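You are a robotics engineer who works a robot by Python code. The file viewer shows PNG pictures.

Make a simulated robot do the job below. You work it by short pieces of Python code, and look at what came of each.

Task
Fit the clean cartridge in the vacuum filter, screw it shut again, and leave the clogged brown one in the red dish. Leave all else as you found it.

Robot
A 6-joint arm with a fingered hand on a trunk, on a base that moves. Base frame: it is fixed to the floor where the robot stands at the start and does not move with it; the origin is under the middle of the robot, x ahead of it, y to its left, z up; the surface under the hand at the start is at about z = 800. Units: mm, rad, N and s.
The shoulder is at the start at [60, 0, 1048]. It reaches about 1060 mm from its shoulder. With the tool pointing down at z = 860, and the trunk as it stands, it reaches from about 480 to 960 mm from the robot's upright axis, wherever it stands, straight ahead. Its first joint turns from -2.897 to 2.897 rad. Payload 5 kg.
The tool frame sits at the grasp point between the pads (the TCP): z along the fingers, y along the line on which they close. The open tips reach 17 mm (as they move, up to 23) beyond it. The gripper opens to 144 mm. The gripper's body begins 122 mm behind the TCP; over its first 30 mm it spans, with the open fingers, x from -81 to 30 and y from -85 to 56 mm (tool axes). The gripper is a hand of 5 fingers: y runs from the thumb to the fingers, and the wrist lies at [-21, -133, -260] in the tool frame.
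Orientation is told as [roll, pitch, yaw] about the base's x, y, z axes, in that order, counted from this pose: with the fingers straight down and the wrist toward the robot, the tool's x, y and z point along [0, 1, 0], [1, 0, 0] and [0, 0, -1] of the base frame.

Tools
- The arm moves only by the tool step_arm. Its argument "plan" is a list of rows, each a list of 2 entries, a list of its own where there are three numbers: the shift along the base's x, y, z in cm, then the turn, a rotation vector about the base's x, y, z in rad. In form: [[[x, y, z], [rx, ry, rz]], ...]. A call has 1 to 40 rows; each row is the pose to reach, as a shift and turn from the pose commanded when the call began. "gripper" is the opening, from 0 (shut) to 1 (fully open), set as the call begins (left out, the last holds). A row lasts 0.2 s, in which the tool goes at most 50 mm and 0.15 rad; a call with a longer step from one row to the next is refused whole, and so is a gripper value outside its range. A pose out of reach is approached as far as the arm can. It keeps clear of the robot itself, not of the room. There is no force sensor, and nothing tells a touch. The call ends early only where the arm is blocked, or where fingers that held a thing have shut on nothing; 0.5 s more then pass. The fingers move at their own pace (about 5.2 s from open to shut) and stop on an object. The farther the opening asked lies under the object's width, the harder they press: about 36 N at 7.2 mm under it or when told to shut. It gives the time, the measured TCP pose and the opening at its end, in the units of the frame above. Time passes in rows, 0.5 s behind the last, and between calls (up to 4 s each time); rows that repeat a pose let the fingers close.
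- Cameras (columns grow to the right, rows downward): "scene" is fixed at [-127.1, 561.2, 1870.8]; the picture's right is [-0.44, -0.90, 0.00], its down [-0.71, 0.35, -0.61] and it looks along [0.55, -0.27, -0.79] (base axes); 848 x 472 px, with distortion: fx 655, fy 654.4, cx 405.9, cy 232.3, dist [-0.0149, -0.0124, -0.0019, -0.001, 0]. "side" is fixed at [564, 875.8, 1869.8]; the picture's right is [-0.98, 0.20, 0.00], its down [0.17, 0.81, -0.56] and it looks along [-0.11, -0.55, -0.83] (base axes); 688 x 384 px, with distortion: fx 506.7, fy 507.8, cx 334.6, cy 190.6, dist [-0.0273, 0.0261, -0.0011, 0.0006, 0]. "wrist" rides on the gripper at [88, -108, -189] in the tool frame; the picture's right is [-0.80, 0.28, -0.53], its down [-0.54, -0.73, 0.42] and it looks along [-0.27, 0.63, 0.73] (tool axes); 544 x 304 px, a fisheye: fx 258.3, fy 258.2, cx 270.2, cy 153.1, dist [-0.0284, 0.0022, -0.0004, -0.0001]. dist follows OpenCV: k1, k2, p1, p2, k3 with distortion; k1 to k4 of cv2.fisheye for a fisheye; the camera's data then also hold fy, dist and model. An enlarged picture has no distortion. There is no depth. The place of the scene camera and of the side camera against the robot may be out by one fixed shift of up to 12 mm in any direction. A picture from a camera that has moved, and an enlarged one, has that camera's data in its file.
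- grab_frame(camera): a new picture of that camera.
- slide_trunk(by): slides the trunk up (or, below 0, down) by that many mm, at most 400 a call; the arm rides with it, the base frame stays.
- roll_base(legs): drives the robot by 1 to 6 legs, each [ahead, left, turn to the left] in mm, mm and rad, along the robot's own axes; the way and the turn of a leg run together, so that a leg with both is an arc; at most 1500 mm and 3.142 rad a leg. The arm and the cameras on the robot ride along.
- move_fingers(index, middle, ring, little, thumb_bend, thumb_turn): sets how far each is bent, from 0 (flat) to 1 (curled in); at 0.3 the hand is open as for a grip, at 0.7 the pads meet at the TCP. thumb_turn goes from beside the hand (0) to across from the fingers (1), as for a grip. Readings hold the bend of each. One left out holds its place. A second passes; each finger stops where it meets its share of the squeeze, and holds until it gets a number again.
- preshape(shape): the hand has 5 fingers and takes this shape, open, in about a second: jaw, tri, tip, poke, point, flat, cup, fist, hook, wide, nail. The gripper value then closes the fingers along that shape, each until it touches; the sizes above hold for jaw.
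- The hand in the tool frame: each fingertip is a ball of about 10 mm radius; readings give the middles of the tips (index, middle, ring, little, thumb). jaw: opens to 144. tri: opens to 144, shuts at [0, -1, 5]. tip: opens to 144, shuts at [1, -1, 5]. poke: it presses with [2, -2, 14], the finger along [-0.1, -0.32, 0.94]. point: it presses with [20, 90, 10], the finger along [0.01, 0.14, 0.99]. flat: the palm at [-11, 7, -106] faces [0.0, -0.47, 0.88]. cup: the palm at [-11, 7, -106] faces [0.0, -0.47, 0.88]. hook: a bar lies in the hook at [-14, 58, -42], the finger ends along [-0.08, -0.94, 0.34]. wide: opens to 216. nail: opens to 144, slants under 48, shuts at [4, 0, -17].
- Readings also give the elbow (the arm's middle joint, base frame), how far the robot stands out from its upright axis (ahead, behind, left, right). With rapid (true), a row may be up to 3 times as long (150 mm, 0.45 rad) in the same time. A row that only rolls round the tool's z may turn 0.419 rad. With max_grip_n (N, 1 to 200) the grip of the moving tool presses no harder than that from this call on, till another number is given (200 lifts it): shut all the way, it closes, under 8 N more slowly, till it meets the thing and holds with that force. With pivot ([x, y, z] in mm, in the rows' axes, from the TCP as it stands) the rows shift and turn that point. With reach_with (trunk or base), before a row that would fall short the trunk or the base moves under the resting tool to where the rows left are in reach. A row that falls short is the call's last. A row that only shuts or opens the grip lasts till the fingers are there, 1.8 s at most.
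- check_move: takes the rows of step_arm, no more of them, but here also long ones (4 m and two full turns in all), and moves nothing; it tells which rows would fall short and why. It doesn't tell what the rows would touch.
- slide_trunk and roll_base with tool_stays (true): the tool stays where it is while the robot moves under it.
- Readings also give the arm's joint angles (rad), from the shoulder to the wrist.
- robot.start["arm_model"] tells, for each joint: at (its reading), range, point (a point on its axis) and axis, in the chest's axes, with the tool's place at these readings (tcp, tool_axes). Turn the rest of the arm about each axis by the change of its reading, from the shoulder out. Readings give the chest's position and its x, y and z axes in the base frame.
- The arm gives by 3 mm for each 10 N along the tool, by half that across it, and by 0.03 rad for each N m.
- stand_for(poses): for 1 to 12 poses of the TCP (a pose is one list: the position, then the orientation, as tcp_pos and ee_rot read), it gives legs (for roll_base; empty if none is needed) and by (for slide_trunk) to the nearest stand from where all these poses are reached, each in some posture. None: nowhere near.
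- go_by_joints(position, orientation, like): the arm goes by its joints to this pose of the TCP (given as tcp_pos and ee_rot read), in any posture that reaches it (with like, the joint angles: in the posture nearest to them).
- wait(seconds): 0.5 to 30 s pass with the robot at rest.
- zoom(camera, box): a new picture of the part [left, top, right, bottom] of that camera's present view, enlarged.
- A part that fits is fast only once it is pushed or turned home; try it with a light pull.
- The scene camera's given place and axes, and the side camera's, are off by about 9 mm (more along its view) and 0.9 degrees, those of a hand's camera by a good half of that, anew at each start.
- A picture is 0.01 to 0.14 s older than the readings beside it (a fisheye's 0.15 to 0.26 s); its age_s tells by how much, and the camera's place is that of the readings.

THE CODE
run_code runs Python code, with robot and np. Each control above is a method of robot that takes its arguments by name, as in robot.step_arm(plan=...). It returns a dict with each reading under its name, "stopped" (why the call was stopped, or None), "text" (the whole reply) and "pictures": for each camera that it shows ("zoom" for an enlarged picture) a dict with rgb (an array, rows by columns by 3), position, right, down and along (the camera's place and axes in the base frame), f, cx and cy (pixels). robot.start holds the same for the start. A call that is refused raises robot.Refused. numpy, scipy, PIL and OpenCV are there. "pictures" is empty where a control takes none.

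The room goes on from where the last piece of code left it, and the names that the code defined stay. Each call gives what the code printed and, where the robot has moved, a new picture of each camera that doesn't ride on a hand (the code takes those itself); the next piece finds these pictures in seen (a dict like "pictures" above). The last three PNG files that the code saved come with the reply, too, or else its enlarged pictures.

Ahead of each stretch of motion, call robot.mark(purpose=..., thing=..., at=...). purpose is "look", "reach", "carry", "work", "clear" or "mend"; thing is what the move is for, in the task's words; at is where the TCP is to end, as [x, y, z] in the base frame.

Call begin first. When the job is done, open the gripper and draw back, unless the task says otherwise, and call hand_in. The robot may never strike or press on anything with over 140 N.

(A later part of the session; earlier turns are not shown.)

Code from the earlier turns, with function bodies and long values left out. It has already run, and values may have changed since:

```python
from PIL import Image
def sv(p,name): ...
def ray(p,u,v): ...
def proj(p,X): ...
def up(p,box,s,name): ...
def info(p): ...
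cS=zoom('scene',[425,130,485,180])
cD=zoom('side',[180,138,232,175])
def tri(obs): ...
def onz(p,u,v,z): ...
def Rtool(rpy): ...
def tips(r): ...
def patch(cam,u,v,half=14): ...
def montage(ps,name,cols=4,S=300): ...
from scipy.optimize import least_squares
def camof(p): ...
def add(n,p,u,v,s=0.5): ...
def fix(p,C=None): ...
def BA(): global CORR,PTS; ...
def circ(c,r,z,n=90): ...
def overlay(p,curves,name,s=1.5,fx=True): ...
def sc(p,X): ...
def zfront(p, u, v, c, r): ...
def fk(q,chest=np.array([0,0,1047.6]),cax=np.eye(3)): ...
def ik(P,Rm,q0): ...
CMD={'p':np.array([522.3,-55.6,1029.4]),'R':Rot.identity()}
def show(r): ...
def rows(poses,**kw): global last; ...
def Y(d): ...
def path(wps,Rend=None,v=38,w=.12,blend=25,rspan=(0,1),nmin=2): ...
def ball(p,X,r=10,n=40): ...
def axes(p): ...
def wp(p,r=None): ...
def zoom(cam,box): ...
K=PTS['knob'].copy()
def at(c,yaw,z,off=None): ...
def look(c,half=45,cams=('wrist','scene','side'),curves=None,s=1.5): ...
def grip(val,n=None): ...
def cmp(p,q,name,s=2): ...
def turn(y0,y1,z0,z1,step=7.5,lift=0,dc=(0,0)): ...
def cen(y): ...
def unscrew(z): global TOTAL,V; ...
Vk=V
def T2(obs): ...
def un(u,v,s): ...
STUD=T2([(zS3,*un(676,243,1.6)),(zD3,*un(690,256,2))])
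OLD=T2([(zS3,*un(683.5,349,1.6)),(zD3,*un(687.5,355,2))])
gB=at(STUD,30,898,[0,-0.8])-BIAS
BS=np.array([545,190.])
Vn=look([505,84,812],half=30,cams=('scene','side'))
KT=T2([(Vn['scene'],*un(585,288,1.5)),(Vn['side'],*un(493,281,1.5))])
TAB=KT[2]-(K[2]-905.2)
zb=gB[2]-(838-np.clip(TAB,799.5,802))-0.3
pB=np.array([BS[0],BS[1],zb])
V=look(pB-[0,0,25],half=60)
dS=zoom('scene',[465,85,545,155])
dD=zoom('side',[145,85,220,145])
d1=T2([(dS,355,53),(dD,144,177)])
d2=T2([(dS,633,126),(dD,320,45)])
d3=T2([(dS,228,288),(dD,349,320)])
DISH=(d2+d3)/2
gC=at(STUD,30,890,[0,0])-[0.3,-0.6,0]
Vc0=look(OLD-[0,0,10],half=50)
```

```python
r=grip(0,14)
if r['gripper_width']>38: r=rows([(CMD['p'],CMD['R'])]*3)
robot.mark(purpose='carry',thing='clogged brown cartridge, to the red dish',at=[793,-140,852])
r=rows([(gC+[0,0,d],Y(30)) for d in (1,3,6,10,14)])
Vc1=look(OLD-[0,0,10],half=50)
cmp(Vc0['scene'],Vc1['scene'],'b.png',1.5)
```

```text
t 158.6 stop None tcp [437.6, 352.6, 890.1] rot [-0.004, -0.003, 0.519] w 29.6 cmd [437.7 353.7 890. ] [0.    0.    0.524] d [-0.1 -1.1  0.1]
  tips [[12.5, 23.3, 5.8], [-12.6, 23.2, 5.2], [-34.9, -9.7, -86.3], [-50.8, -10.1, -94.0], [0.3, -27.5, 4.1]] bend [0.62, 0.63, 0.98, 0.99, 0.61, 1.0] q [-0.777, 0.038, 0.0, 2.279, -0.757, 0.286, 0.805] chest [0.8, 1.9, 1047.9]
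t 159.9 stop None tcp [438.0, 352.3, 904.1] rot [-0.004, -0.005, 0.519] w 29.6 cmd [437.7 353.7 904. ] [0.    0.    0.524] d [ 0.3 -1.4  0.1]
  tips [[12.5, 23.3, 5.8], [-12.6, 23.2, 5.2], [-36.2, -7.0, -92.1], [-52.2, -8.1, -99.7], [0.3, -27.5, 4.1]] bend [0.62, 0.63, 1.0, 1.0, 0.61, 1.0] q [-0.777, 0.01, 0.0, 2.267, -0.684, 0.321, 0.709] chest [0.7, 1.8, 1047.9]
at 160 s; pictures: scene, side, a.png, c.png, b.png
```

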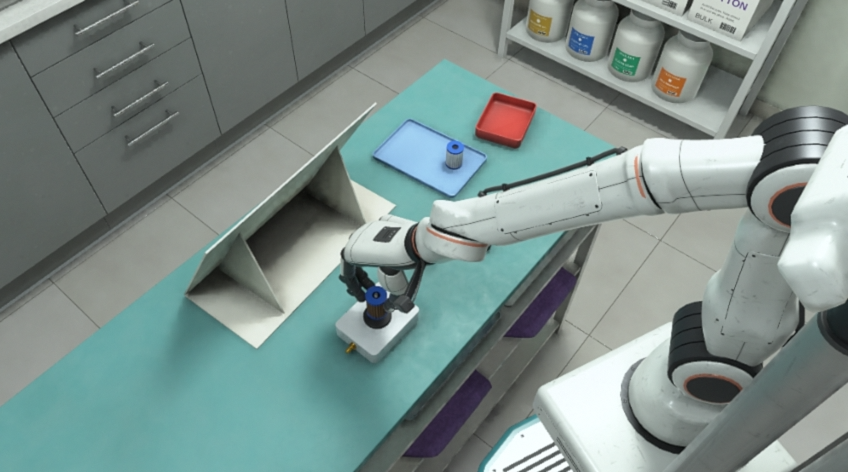

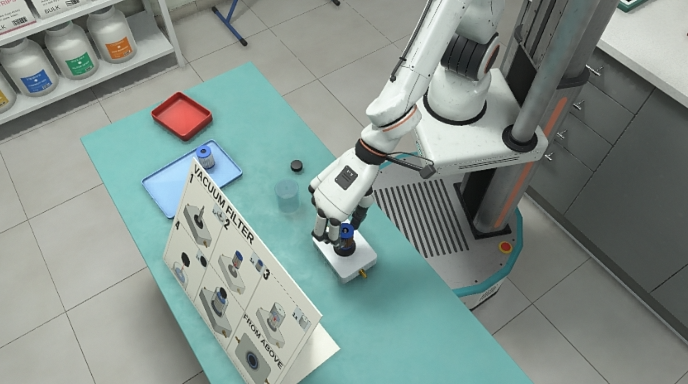

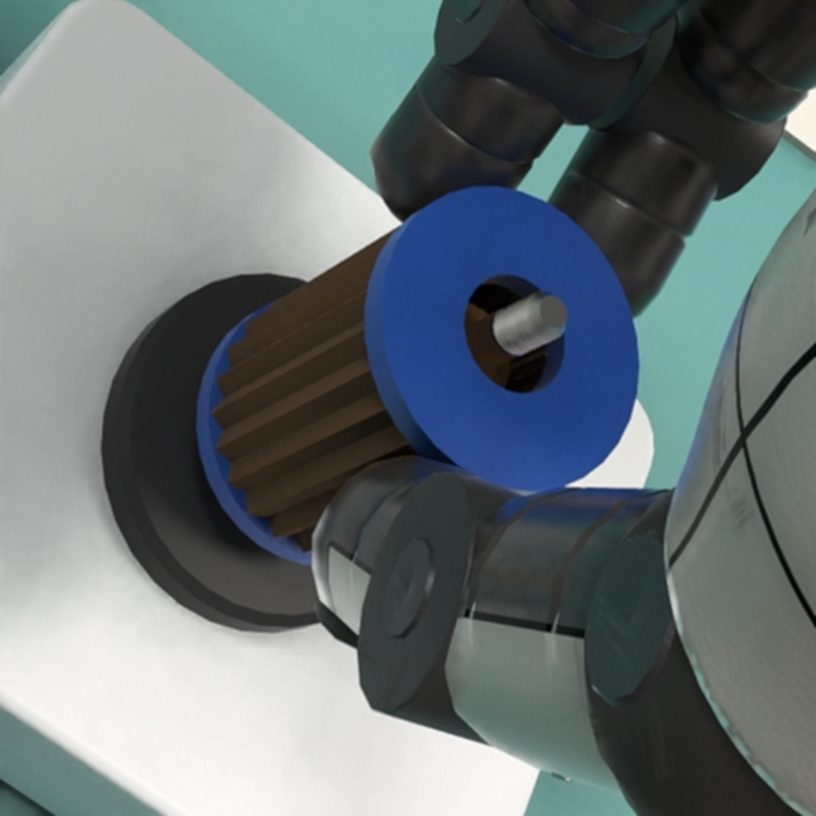

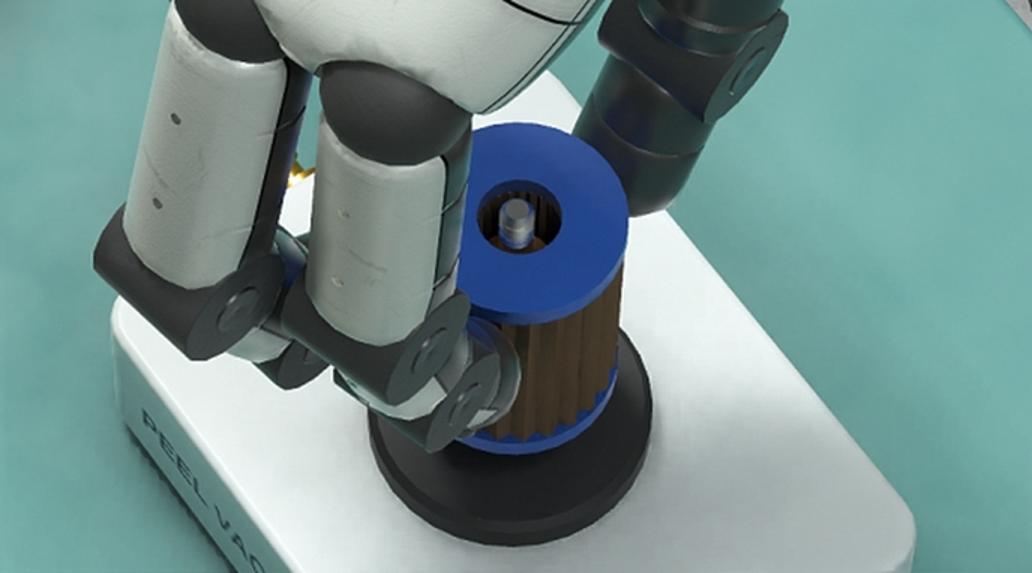

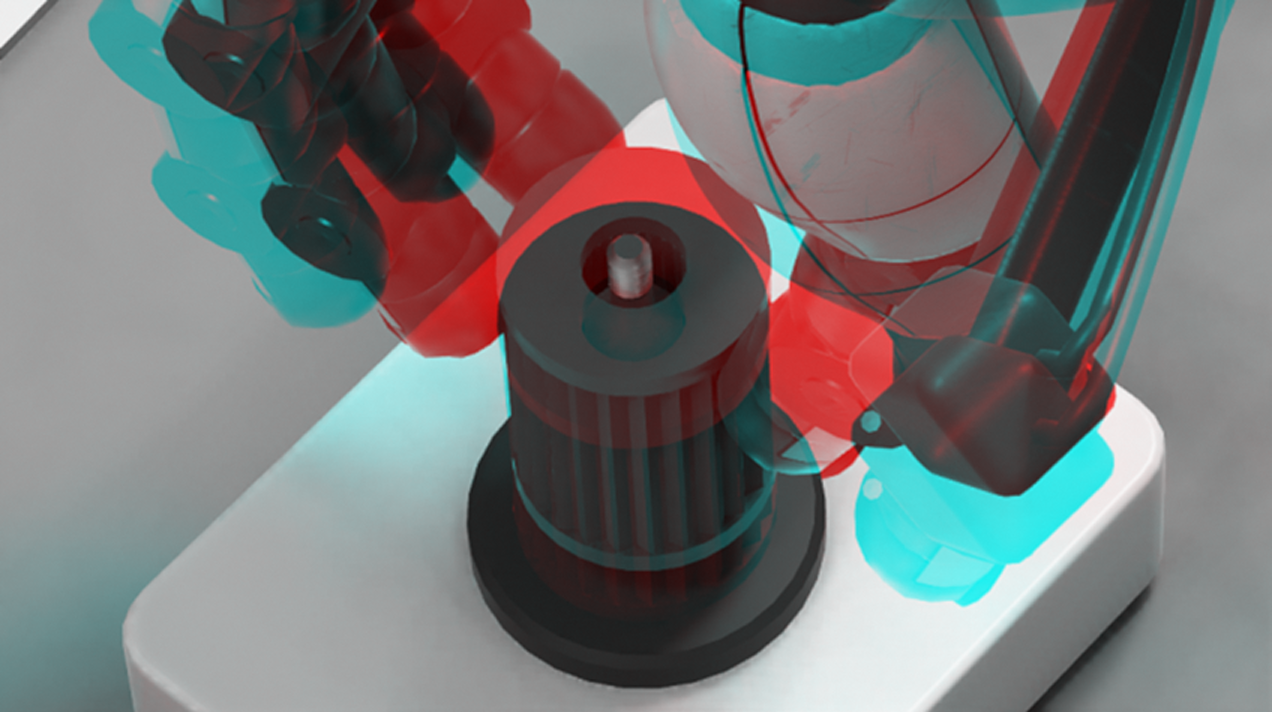

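```python
pD=np.array([792,-139,850.5])
r=rows(path([gC+[0,0,88]],v=12))
Vc2=look(OLD+[0,0,60],half=60)
r=rows(path([gC+[0,0,102],[570,110,985],pD+[0,0,85],pD+[0,0,7]],Y(5),v=32,blend=45,rspan=(.05,.85))+[(pD+[0,0,d],Y(5)) for d in (3.5,1.2,0)])
V=look(pD-[0,0,15],half=60)
```

```text
t 162.1 stop None tcp [437.5, 354.0, 979.9] rot [-0.004, -0.003, 0.519] w 29.3 cmd [437.7 353.7 978. ] [0.    0.    0.524] d [-0.2  0.3  1.9]
  tips [[12.5, 23.3, 5.8], [-12.0, 22.4, 5.2], [-36.2, -7.0, -92.1], [-52.2, -8.1, -99.7], [0.3, -27.5, 4.1]] bend [0.63, 0.64, 1.0, 1.0, 0.61, 1.0] q [-0.778, -0.101, 0.0, 2.176, -0.497, 0.534, 0.398] chest [0.6, 1.7, 1047.9]
t 169.4 stop None tcp [791.0, -140.2, 850.7] rot [0.005, 0.001, 0.082] w 29.2 cmd [ 792.  -139.   850.5] [0.    0.    0.087] d [-1.  -1.2  0.2]
  tips [[12.5, 23.3, 5.8], [-12.0, 22.4, 5.2], [-35.1, -6.0, -93.3], [-52.2, -8.1, -99.7], [0.3, -28.0, 4.2]] bend [0.63, 0.64, 1.0, 1.0, 0.61, 1.0] q [0.283, 0.688, 0.0, 1.443, 0.387, 0.524, -0.904] chest [1.1, 0.4, 1047.1]
at 169 s; pictures: scene, side, a.png, b.png, c.png
```

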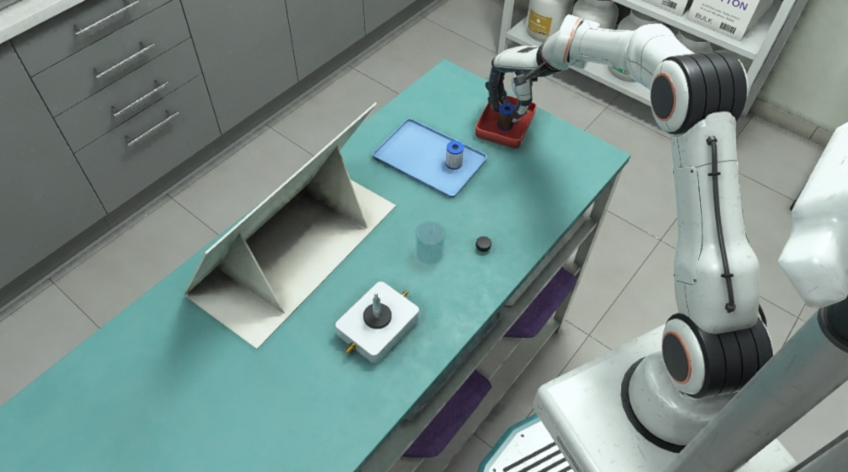

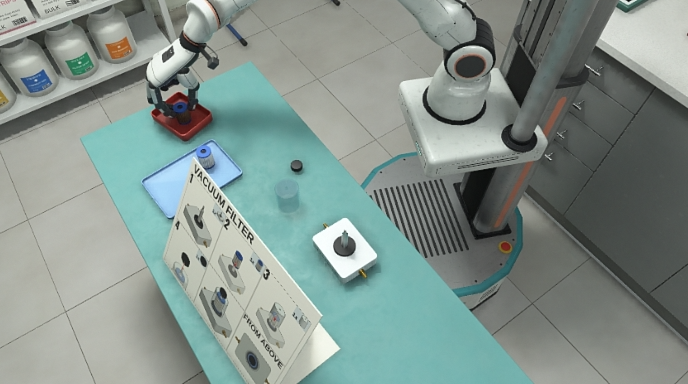

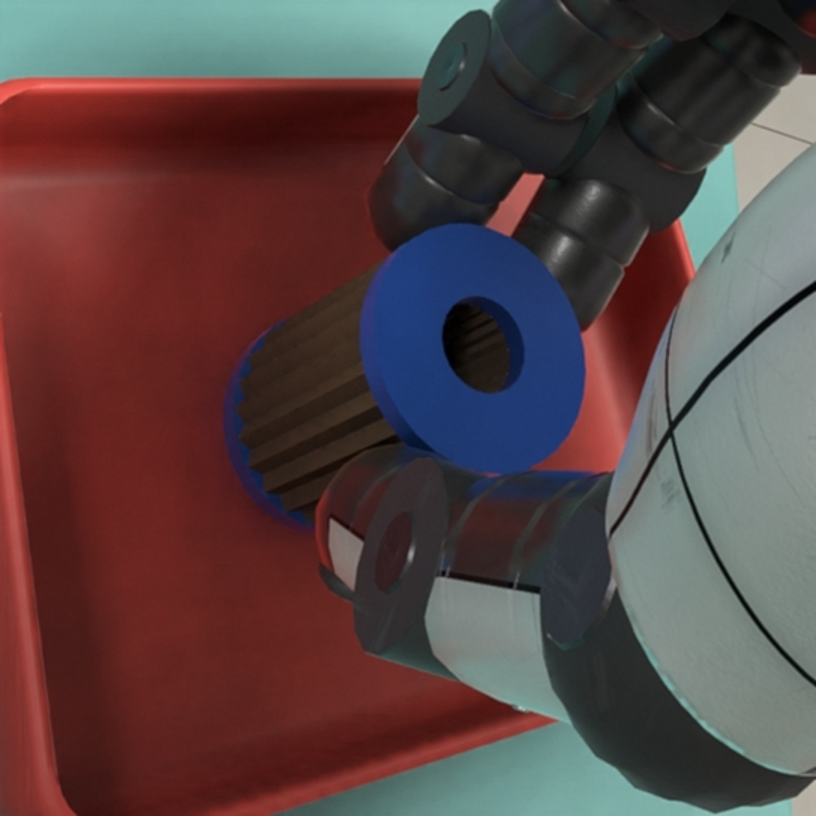

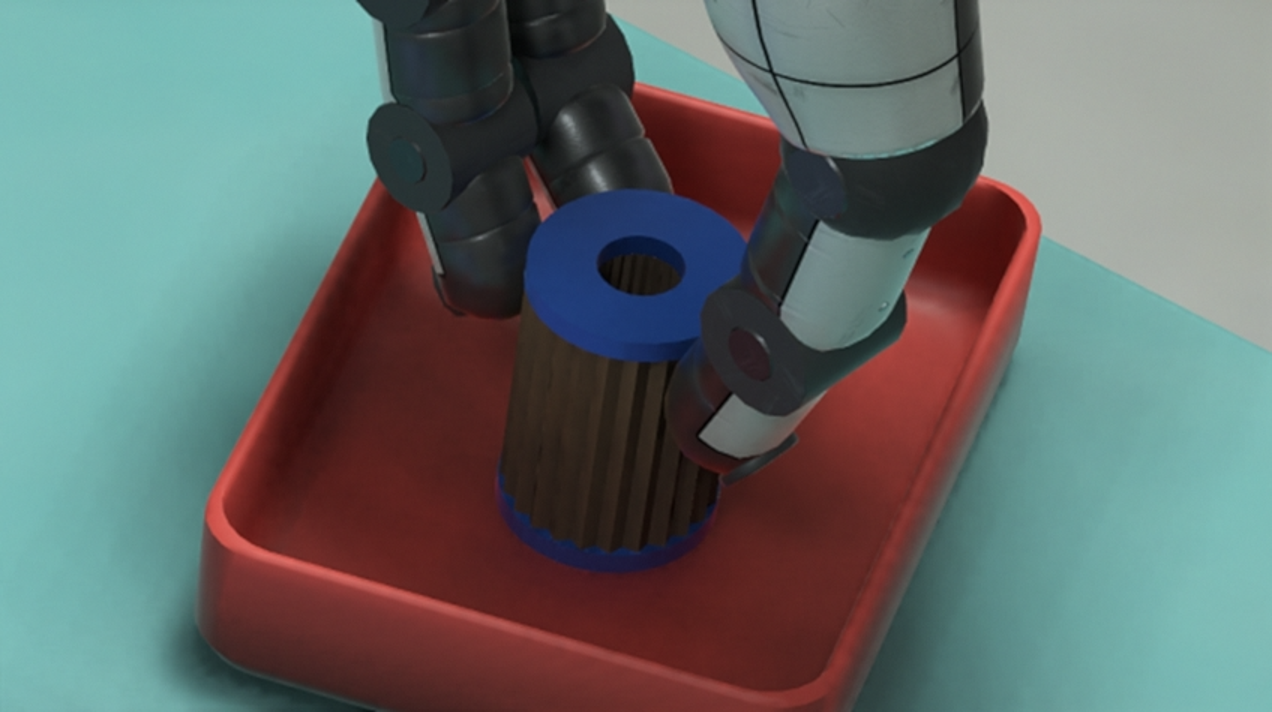

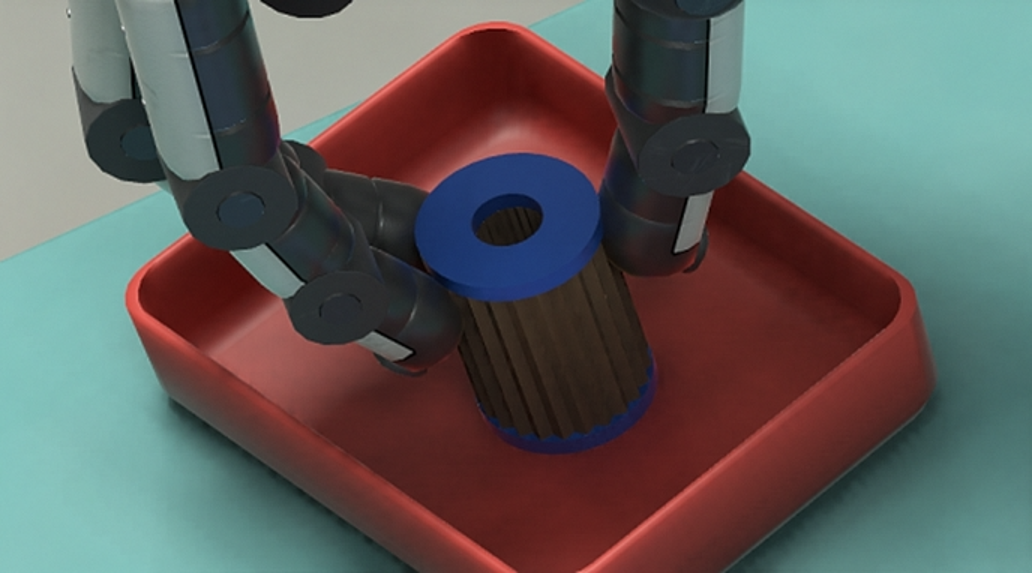

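```python
Vd=V
oc=T2([(V['scene'],*un(641.5,265.5,1.5)),(V['side'],*un(507,219.5,1.5))])
C=T2([(cS,426,159.5),(cD,317,136)])
Vp=look([438,353,875],half=45,cams=('scene','side'))
Vw=look([545,190,850],half=45,cams=('scene','side'))
Image.fromarray(np.vstack([Vp['scene']['rgb'],np.pad(Vp['side']['rgb'],((0,0),(0,160),(0,0)))])).save('c.png')
```

```text
[ 789.88 -137.07  857.24] [0.05 0.05]
[735.19  29.26 857.38] [0.05 0.05]
at 169 s; pictures: a.png, b.png, c.png
```

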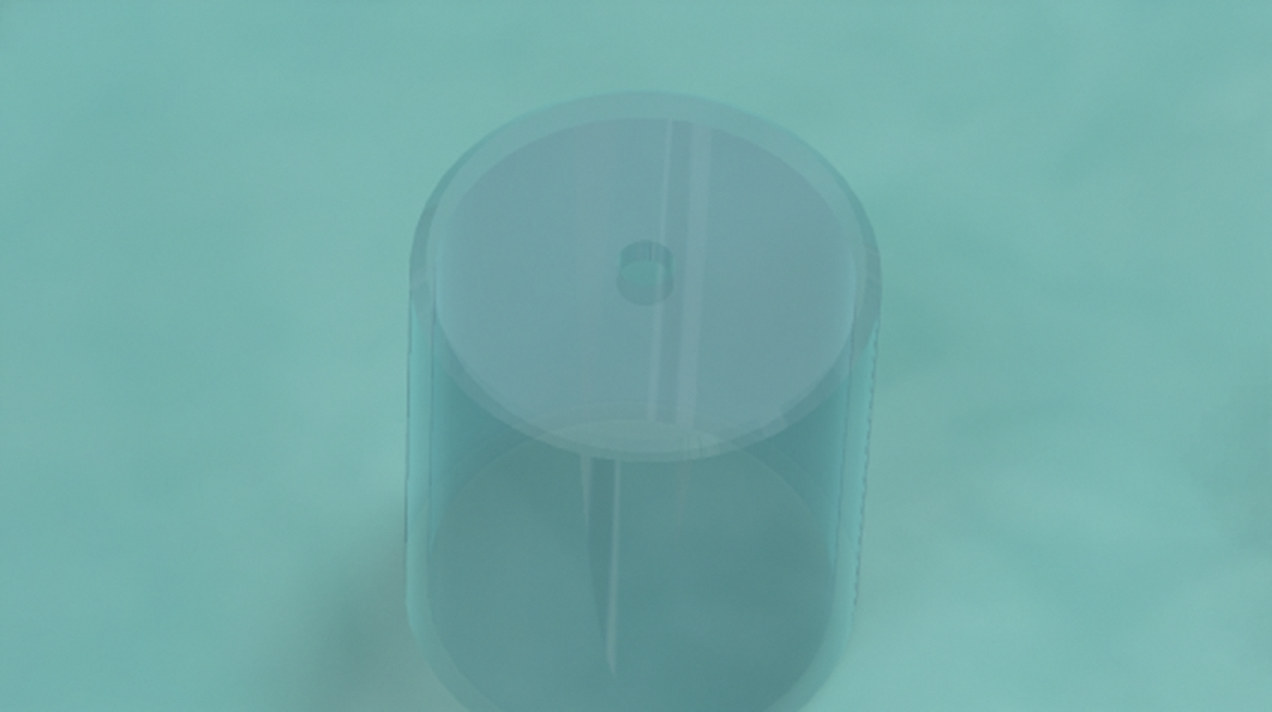

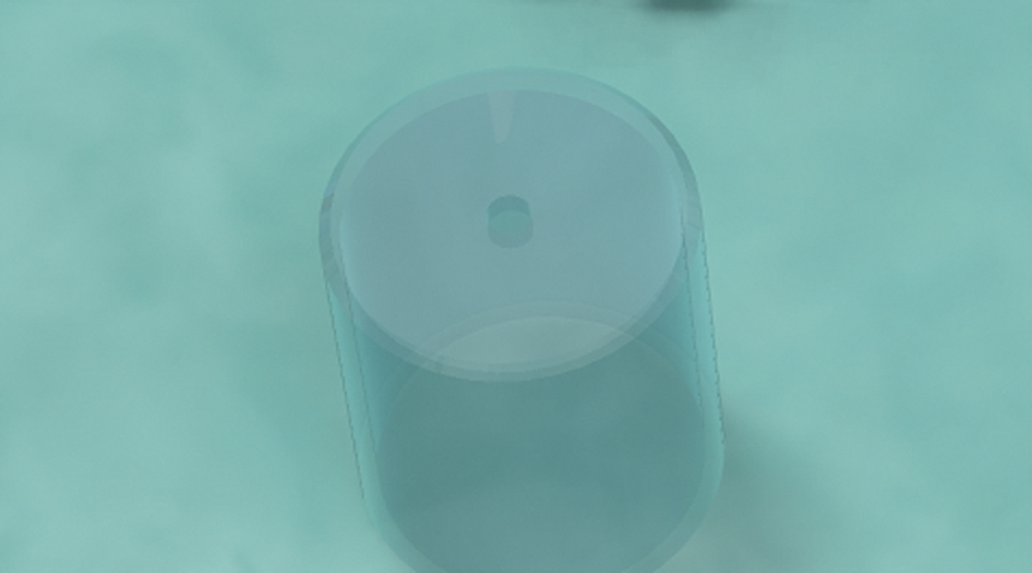

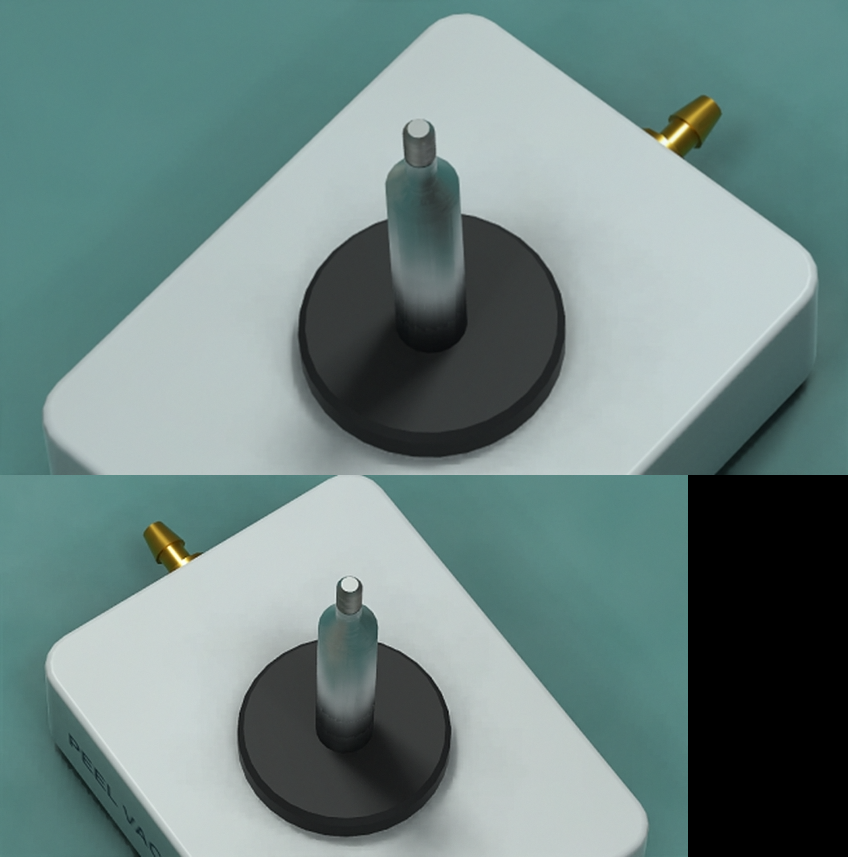

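```python
BH=T2([(Vw['scene'],*un(645.5,273,1.5)),(Vw['side'],*un(510,221.5,1.5))])
S2=T2([(Vp['scene'],418.5,128),(Vp['side'],349.5,109)])
robot.mark(purpose='clear',thing='clogged brown cartridge',at=(pD+[0,0,50]).tolist())
r=grip(0.39)
gN=np.array([736.3,28.4,851.0])
robot.mark(purpose='reach',thing='clean cartridge',at=gN.tolist())
r=rows(path([pD+[0,0,58],gN+[0,0,58],gN+[0,0,6]],Y(15),v=20,blend=25,rspan=(.15,.8))+[(gN+[0,0,2],Y(15)),(gN,Y(15))])
V=look(C-[0,0,15],half=55,curves=[circ(C,19,C[2],40)])
```

```text
[544.74 189.62 867.3 ] [0.02 0.02]
[437.91 353.14 914.26] [0.16 0.16]
t 171.1 stop None tcp [790.8, -139.3, 849.3] rot [0.005, 0.001, 0.082] w 57.2 cmd [ 792.  -139.   850.5] [0.    0.    0.087] d [-1.2 -0.3 -1.2]
  tips [[12.3, 37.7, 5.4], [-12.0, 38.0, 4.5], [-34.5, -9.6, -78.8], [-52.2, -11.3, -88.6], [0.3, -40.1, 3.9]] bend [0.54, 0.55, 0.95, 0.97, 0.54, 1.0] q [0.281, 0.688, 0.0, 1.443, 0.387, 0.522, -0.904] chest [1.2, 0.4, 1047.1]
t 175.5 stop None tcp [735.6, 28.0, 851.4] rot [-0.005, 0.0, 0.259] w 57.8 cmd [736.3  28.4 851. ] [0.    0.    0.262] d [-0.7 -0.4  0.4]
  tips [[12.3, 37.7, 5.4], [-12.0, 38.0, 4.5], [-34.6, -10.7, -78.7], [-50.5, -12.6, -87.6], [0.3, -40.1, 3.9]] bend [0.54, 0.54, 0.95, 0.96, 0.54, 1.0] q [0.047, 0.51, 0.0, 1.735, 0.499, 0.374, -0.913] chest [1.0, 0.9, 1047.1]
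at 176 s; pictures: scene, side, a.png, b.png, c.png
```

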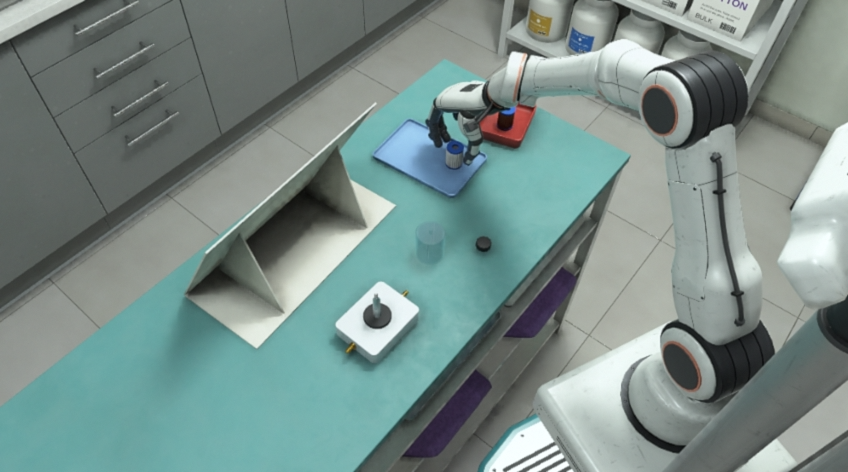

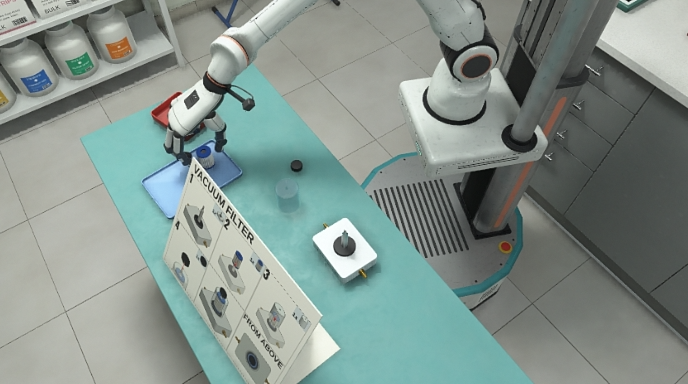

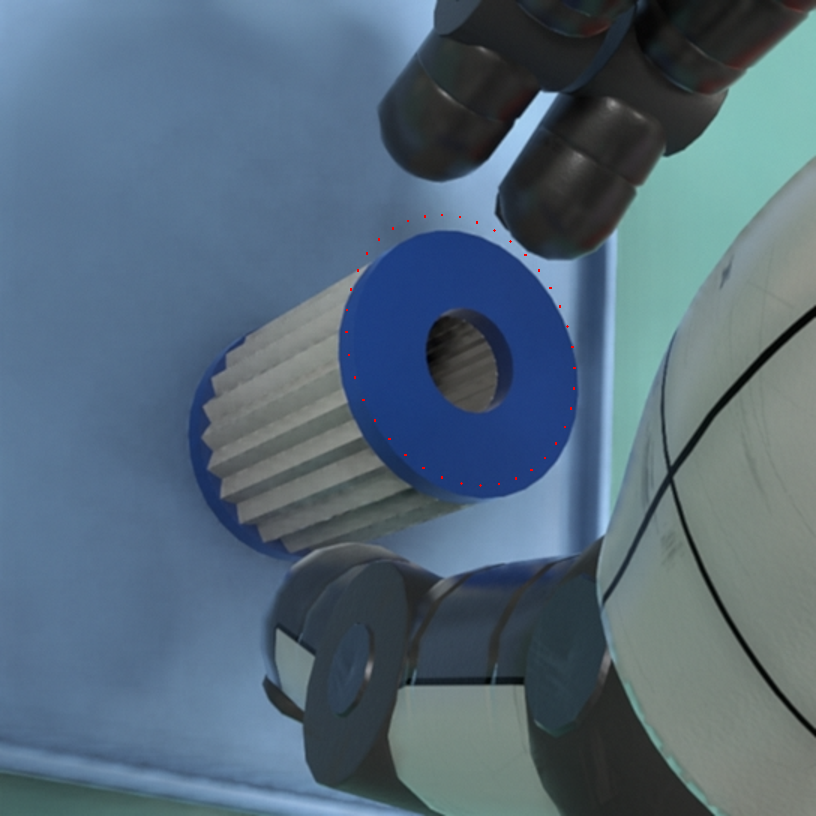

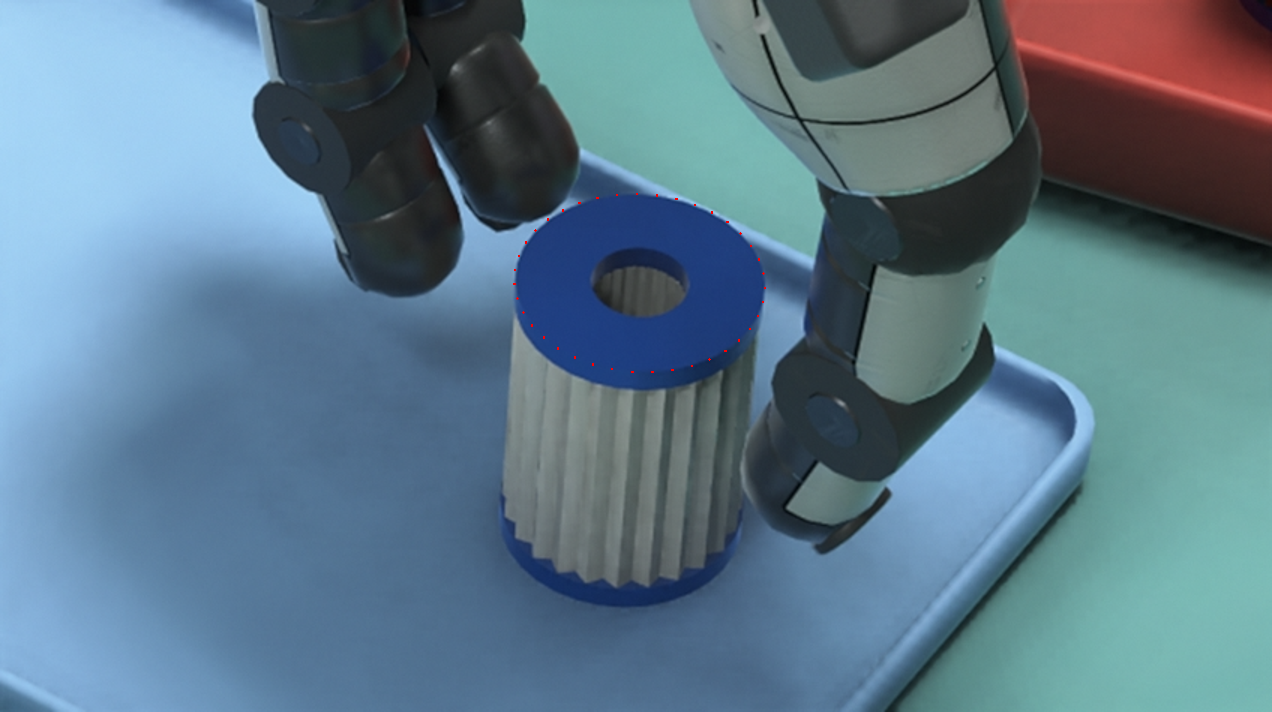

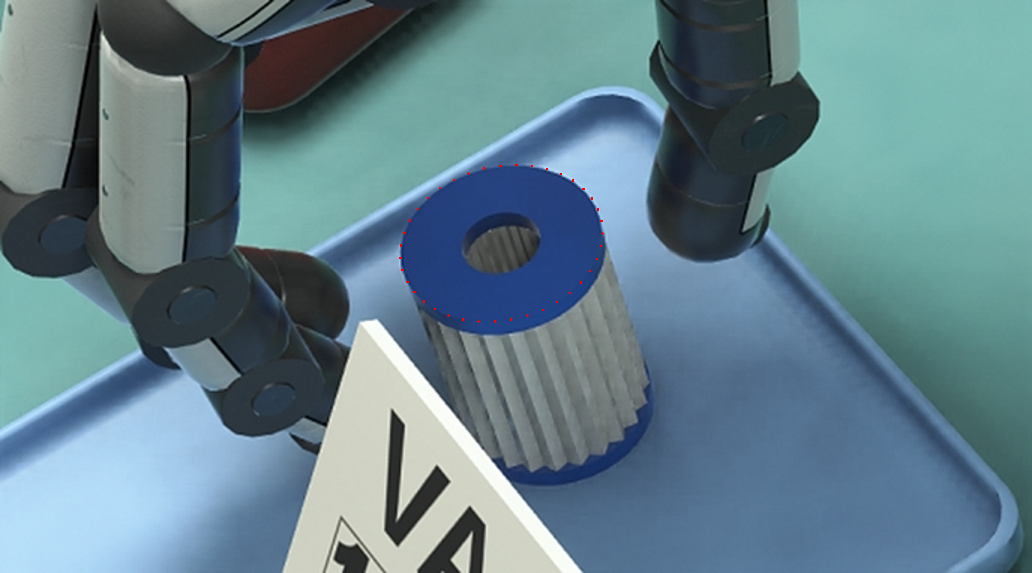

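```python
def nrm(p,u,v): return np.array([(u-p['cx'])/p['f'],(v-p['cy'])/p['f']])
e=(nrm(V['wrist'],*un(469,360,1.5))-nrm(Vd['wrist'],*un(483,345,1.5)))*225;print('in-hand diff mm',e)
if np.linalg.norm(e)<3:
    r=grip(0,14)
    robot.mark(purpose='carry',thing='clean cartridge, onto the post of the vacuum filter',at=gC.tolist())
    r=rows([(gN+[0,0,d],Y(15)) for d in (3,)]+path([gN+[0,0,90],[585,135,985],gC+[0,0,105],gC+[0,0,78]],Y(30),v=26,blend=40,rspan=(.15,.85))[1:])
    V=look(OLD+[0,0,50],half=58)
```

```text
in-hand diff mm [0.4049553  1.47147976]
t 177.6 stop None tcp [735.5, 28.1, 851.4] rot [-0.003, 0.0, 0.259] w 31.8 cmd [736.3  28.4 851. ] [0.    0.    0.262] d [-0.8 -0.3  0.4]
  tips [[12.0, 25.0, 5.2], [-12.9, 24.4, 5.3], [-35.5, -9.6, -86.3], [-50.8, -9.6, -95.6], [0.1, -25.3, 3.8]] bend [0.62, 0.62, 0.99, 1.0, 0.61, 1.0] q [0.047, 0.51, 0.0, 1.735, 0.501, 0.374, -0.913] chest [1.0, 0.9, 1047.1]
t 184.5 stop None tcp [436.5, 353.8, 967.7] rot [0.001, -0.001, 0.522] w 29.9 cmd [437.7 353.7 968. ] [0.    0.    0.524] d [-1.2  0.1 -0.3]
  tips [[12.3, 24.4, 4.7], [-12.9, 24.4, 5.3], [-36.0, -6.0, -93.9], [-52.7, -6.5, -100.0], [0.1, -25.3, 3.8]] bend [0.62, 0.62, 1.0, 1.0, 0.62, 1.0] q [-0.777, -0.089, 0.0, 2.194, -0.497, 0.499, 0.421] chest [0.4, 0.5, 1047.9]
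at 185 s; pictures: scene, side, a.png, b.png, c.png
```

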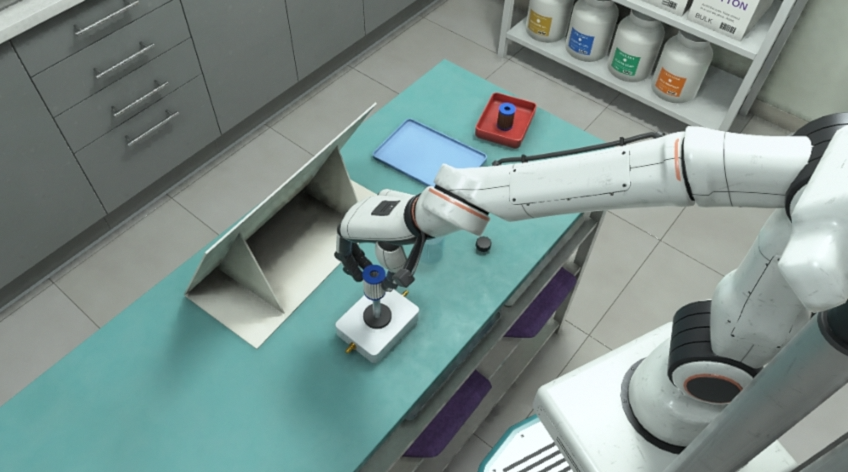

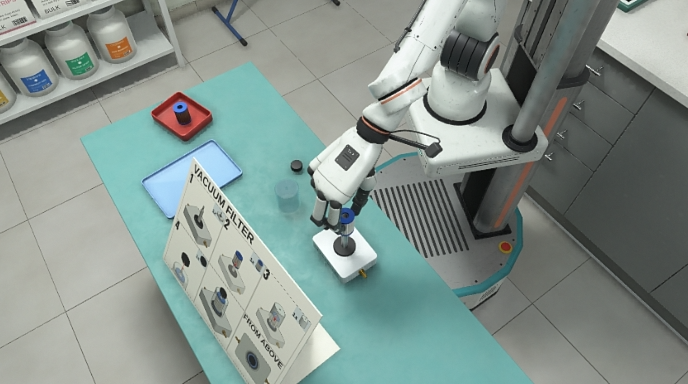

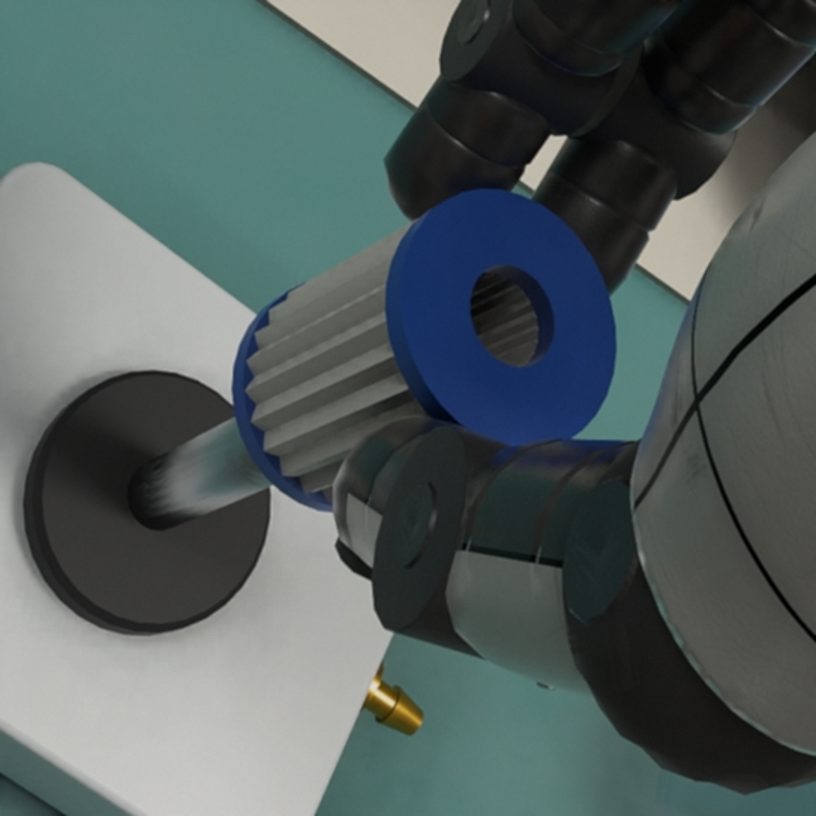

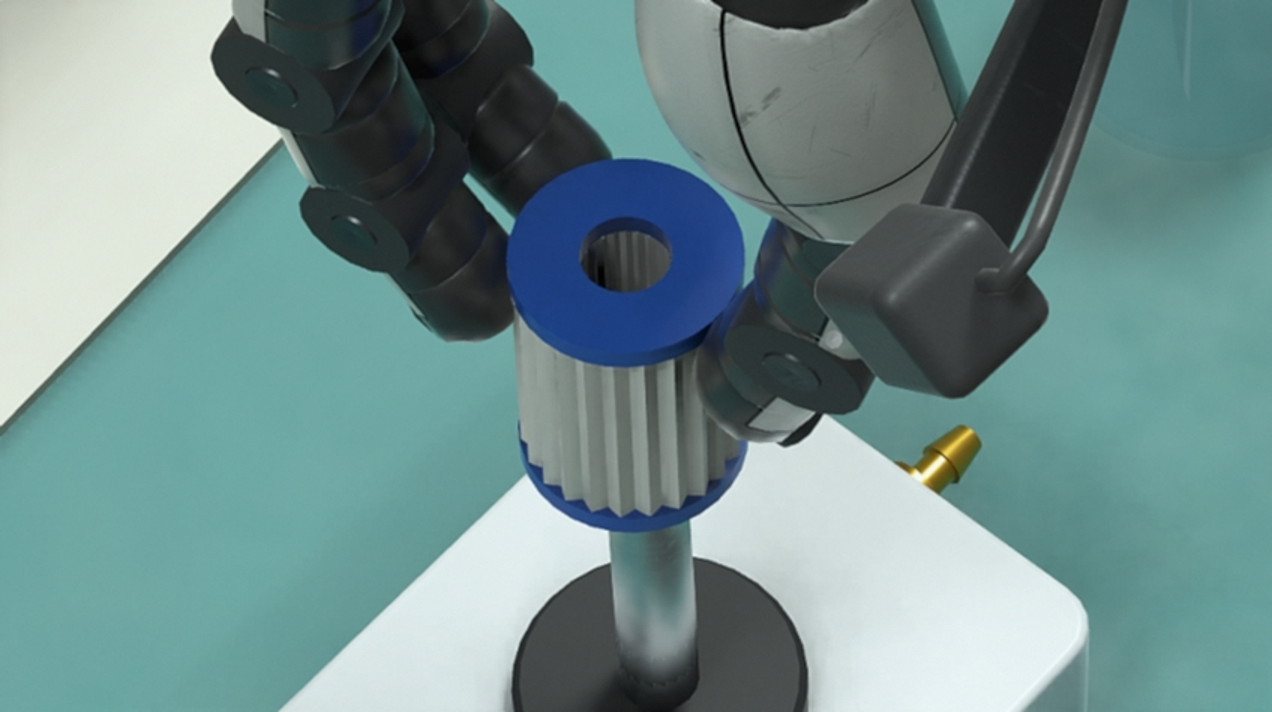

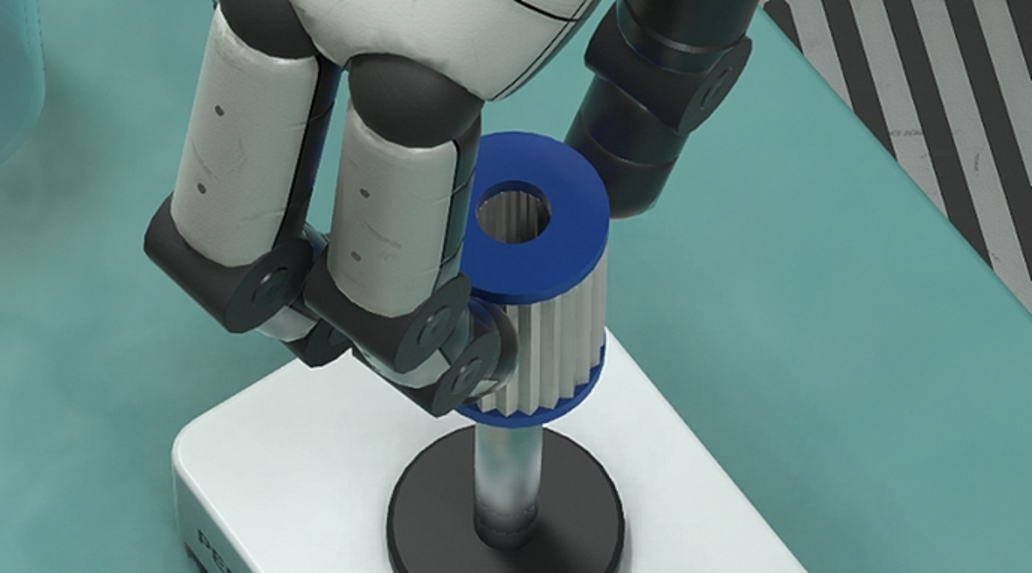

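```python
top=T2([(V['scene'],*un(626,255,1.5)),(V['side'],*un(513.5,211.5,1.5))])
def fitcirc(obs,r,z,c0):
    def f(c): return [np.linalg.norm(onz(fix(p),u,v,z)[:2]-c)-r for p,u,v in obs]
    s=least_squares(f,c0[:2]);print(s.x.round(2),np.round(s.fun,2));return s.x
ob=[(V['scene'],*un(u,v,1.5)) for u,v in [(519,440),(633,532),(746,447),(545,497),(722,497)]]+[(V['side'],*un(u,v,1.5)) for u,v in [(512,428),(605,350),(576,405),(465,417)]]
bot=fitcirc(ob,19,top[2]-52,top)
V2=look(top-[0,0,30],half=40,cams=('scene','side'),curves=[circ(top,19,top[2]),circ(top,7.4,top[2],30),circ(bot,19,top[2]-52)])
```

```text
[438.87 353.47 974.88] [0.11 0.11]
[438.59 354.4 ] [ 0.04 -0.22 -0.31 -0.3   0.09  0.03  0.38  0.01 -0.  ]
at 185 s; pictures: a.png, b.png
```

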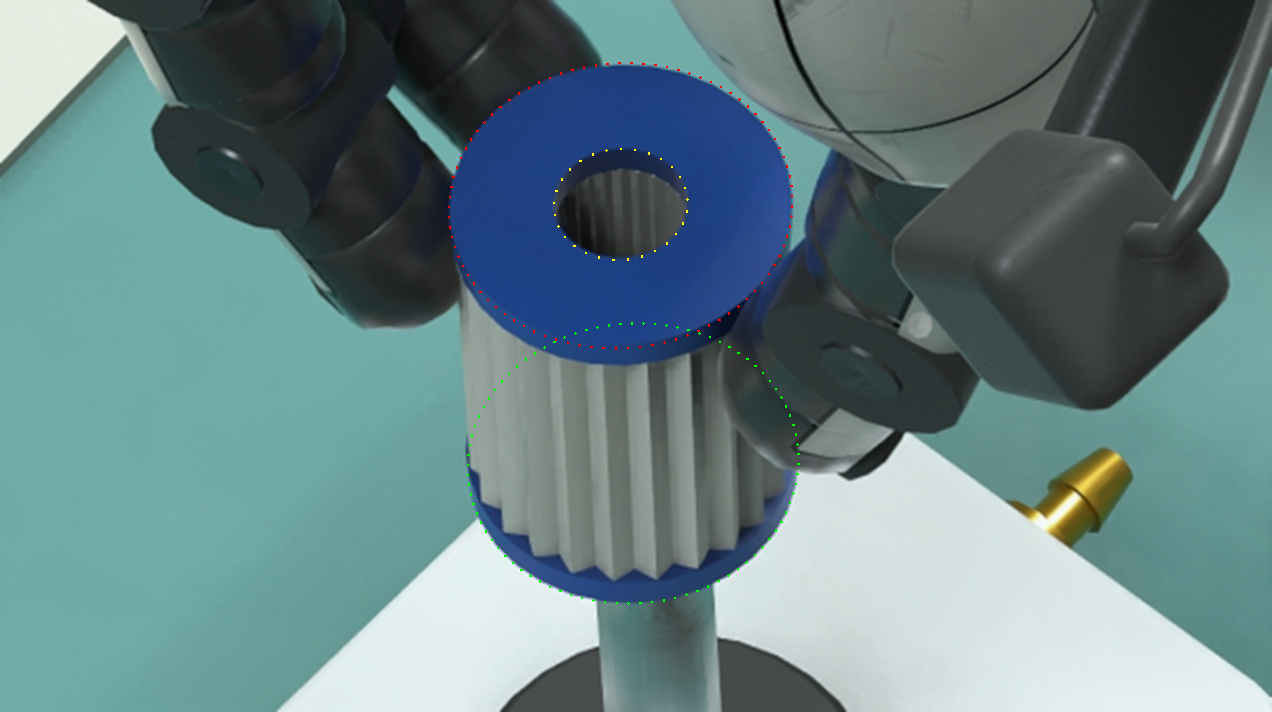

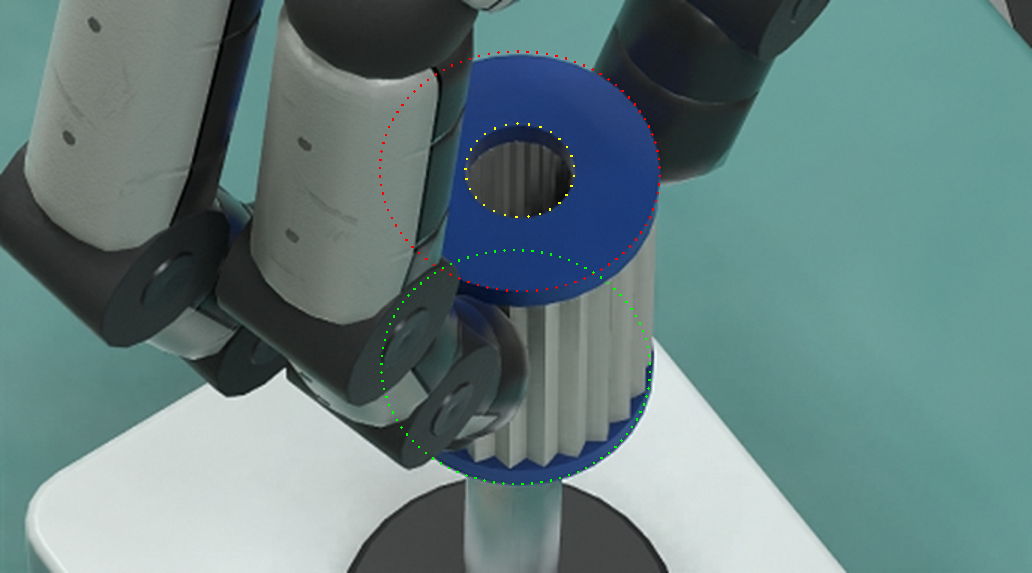

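```python
p0=CMD['p'].copy()
pl=[(p0+[-0.7*min(1,d/6),-1.0*min(1,d/6),-d],Y(30)) for d in (2,6,11,16,20,24,28,32,36,40)]
r=rows(pl)
V=look(OLD+[0,0,10],half=50,curves=[circ(STUD,19,top[2]-40,40),circ(STUD,19,top[2]-92,40),circ(STUD,26,838,40)])
```

```text
t 186.8 stop None tcp [436.7, 351.2, 926.6] rot [0.001, -0.001, 0.522] w 29.9 cmd [437.  352.7 928. ] [0.    0.    0.524] d [-0.3 -1.5 -1.4]
  tips [[12.3, 24.4, 4.7], [-12.9, 24.4, 5.3], [-36.0, -6.0, -93.9], [-52.7, -6.5, -100.0], [0.1, -25.3, 3.8]] bend [0.62, 0.62, 1.0, 1.0, 0.62, 1.0] q [-0.773, -0.035, 0.0, 2.248, -0.574, 0.382, 0.565] chest [0.4, 0.7, 1047.9]
at 187 s; pictures: scene, side, a.png, b.png, c.png
```

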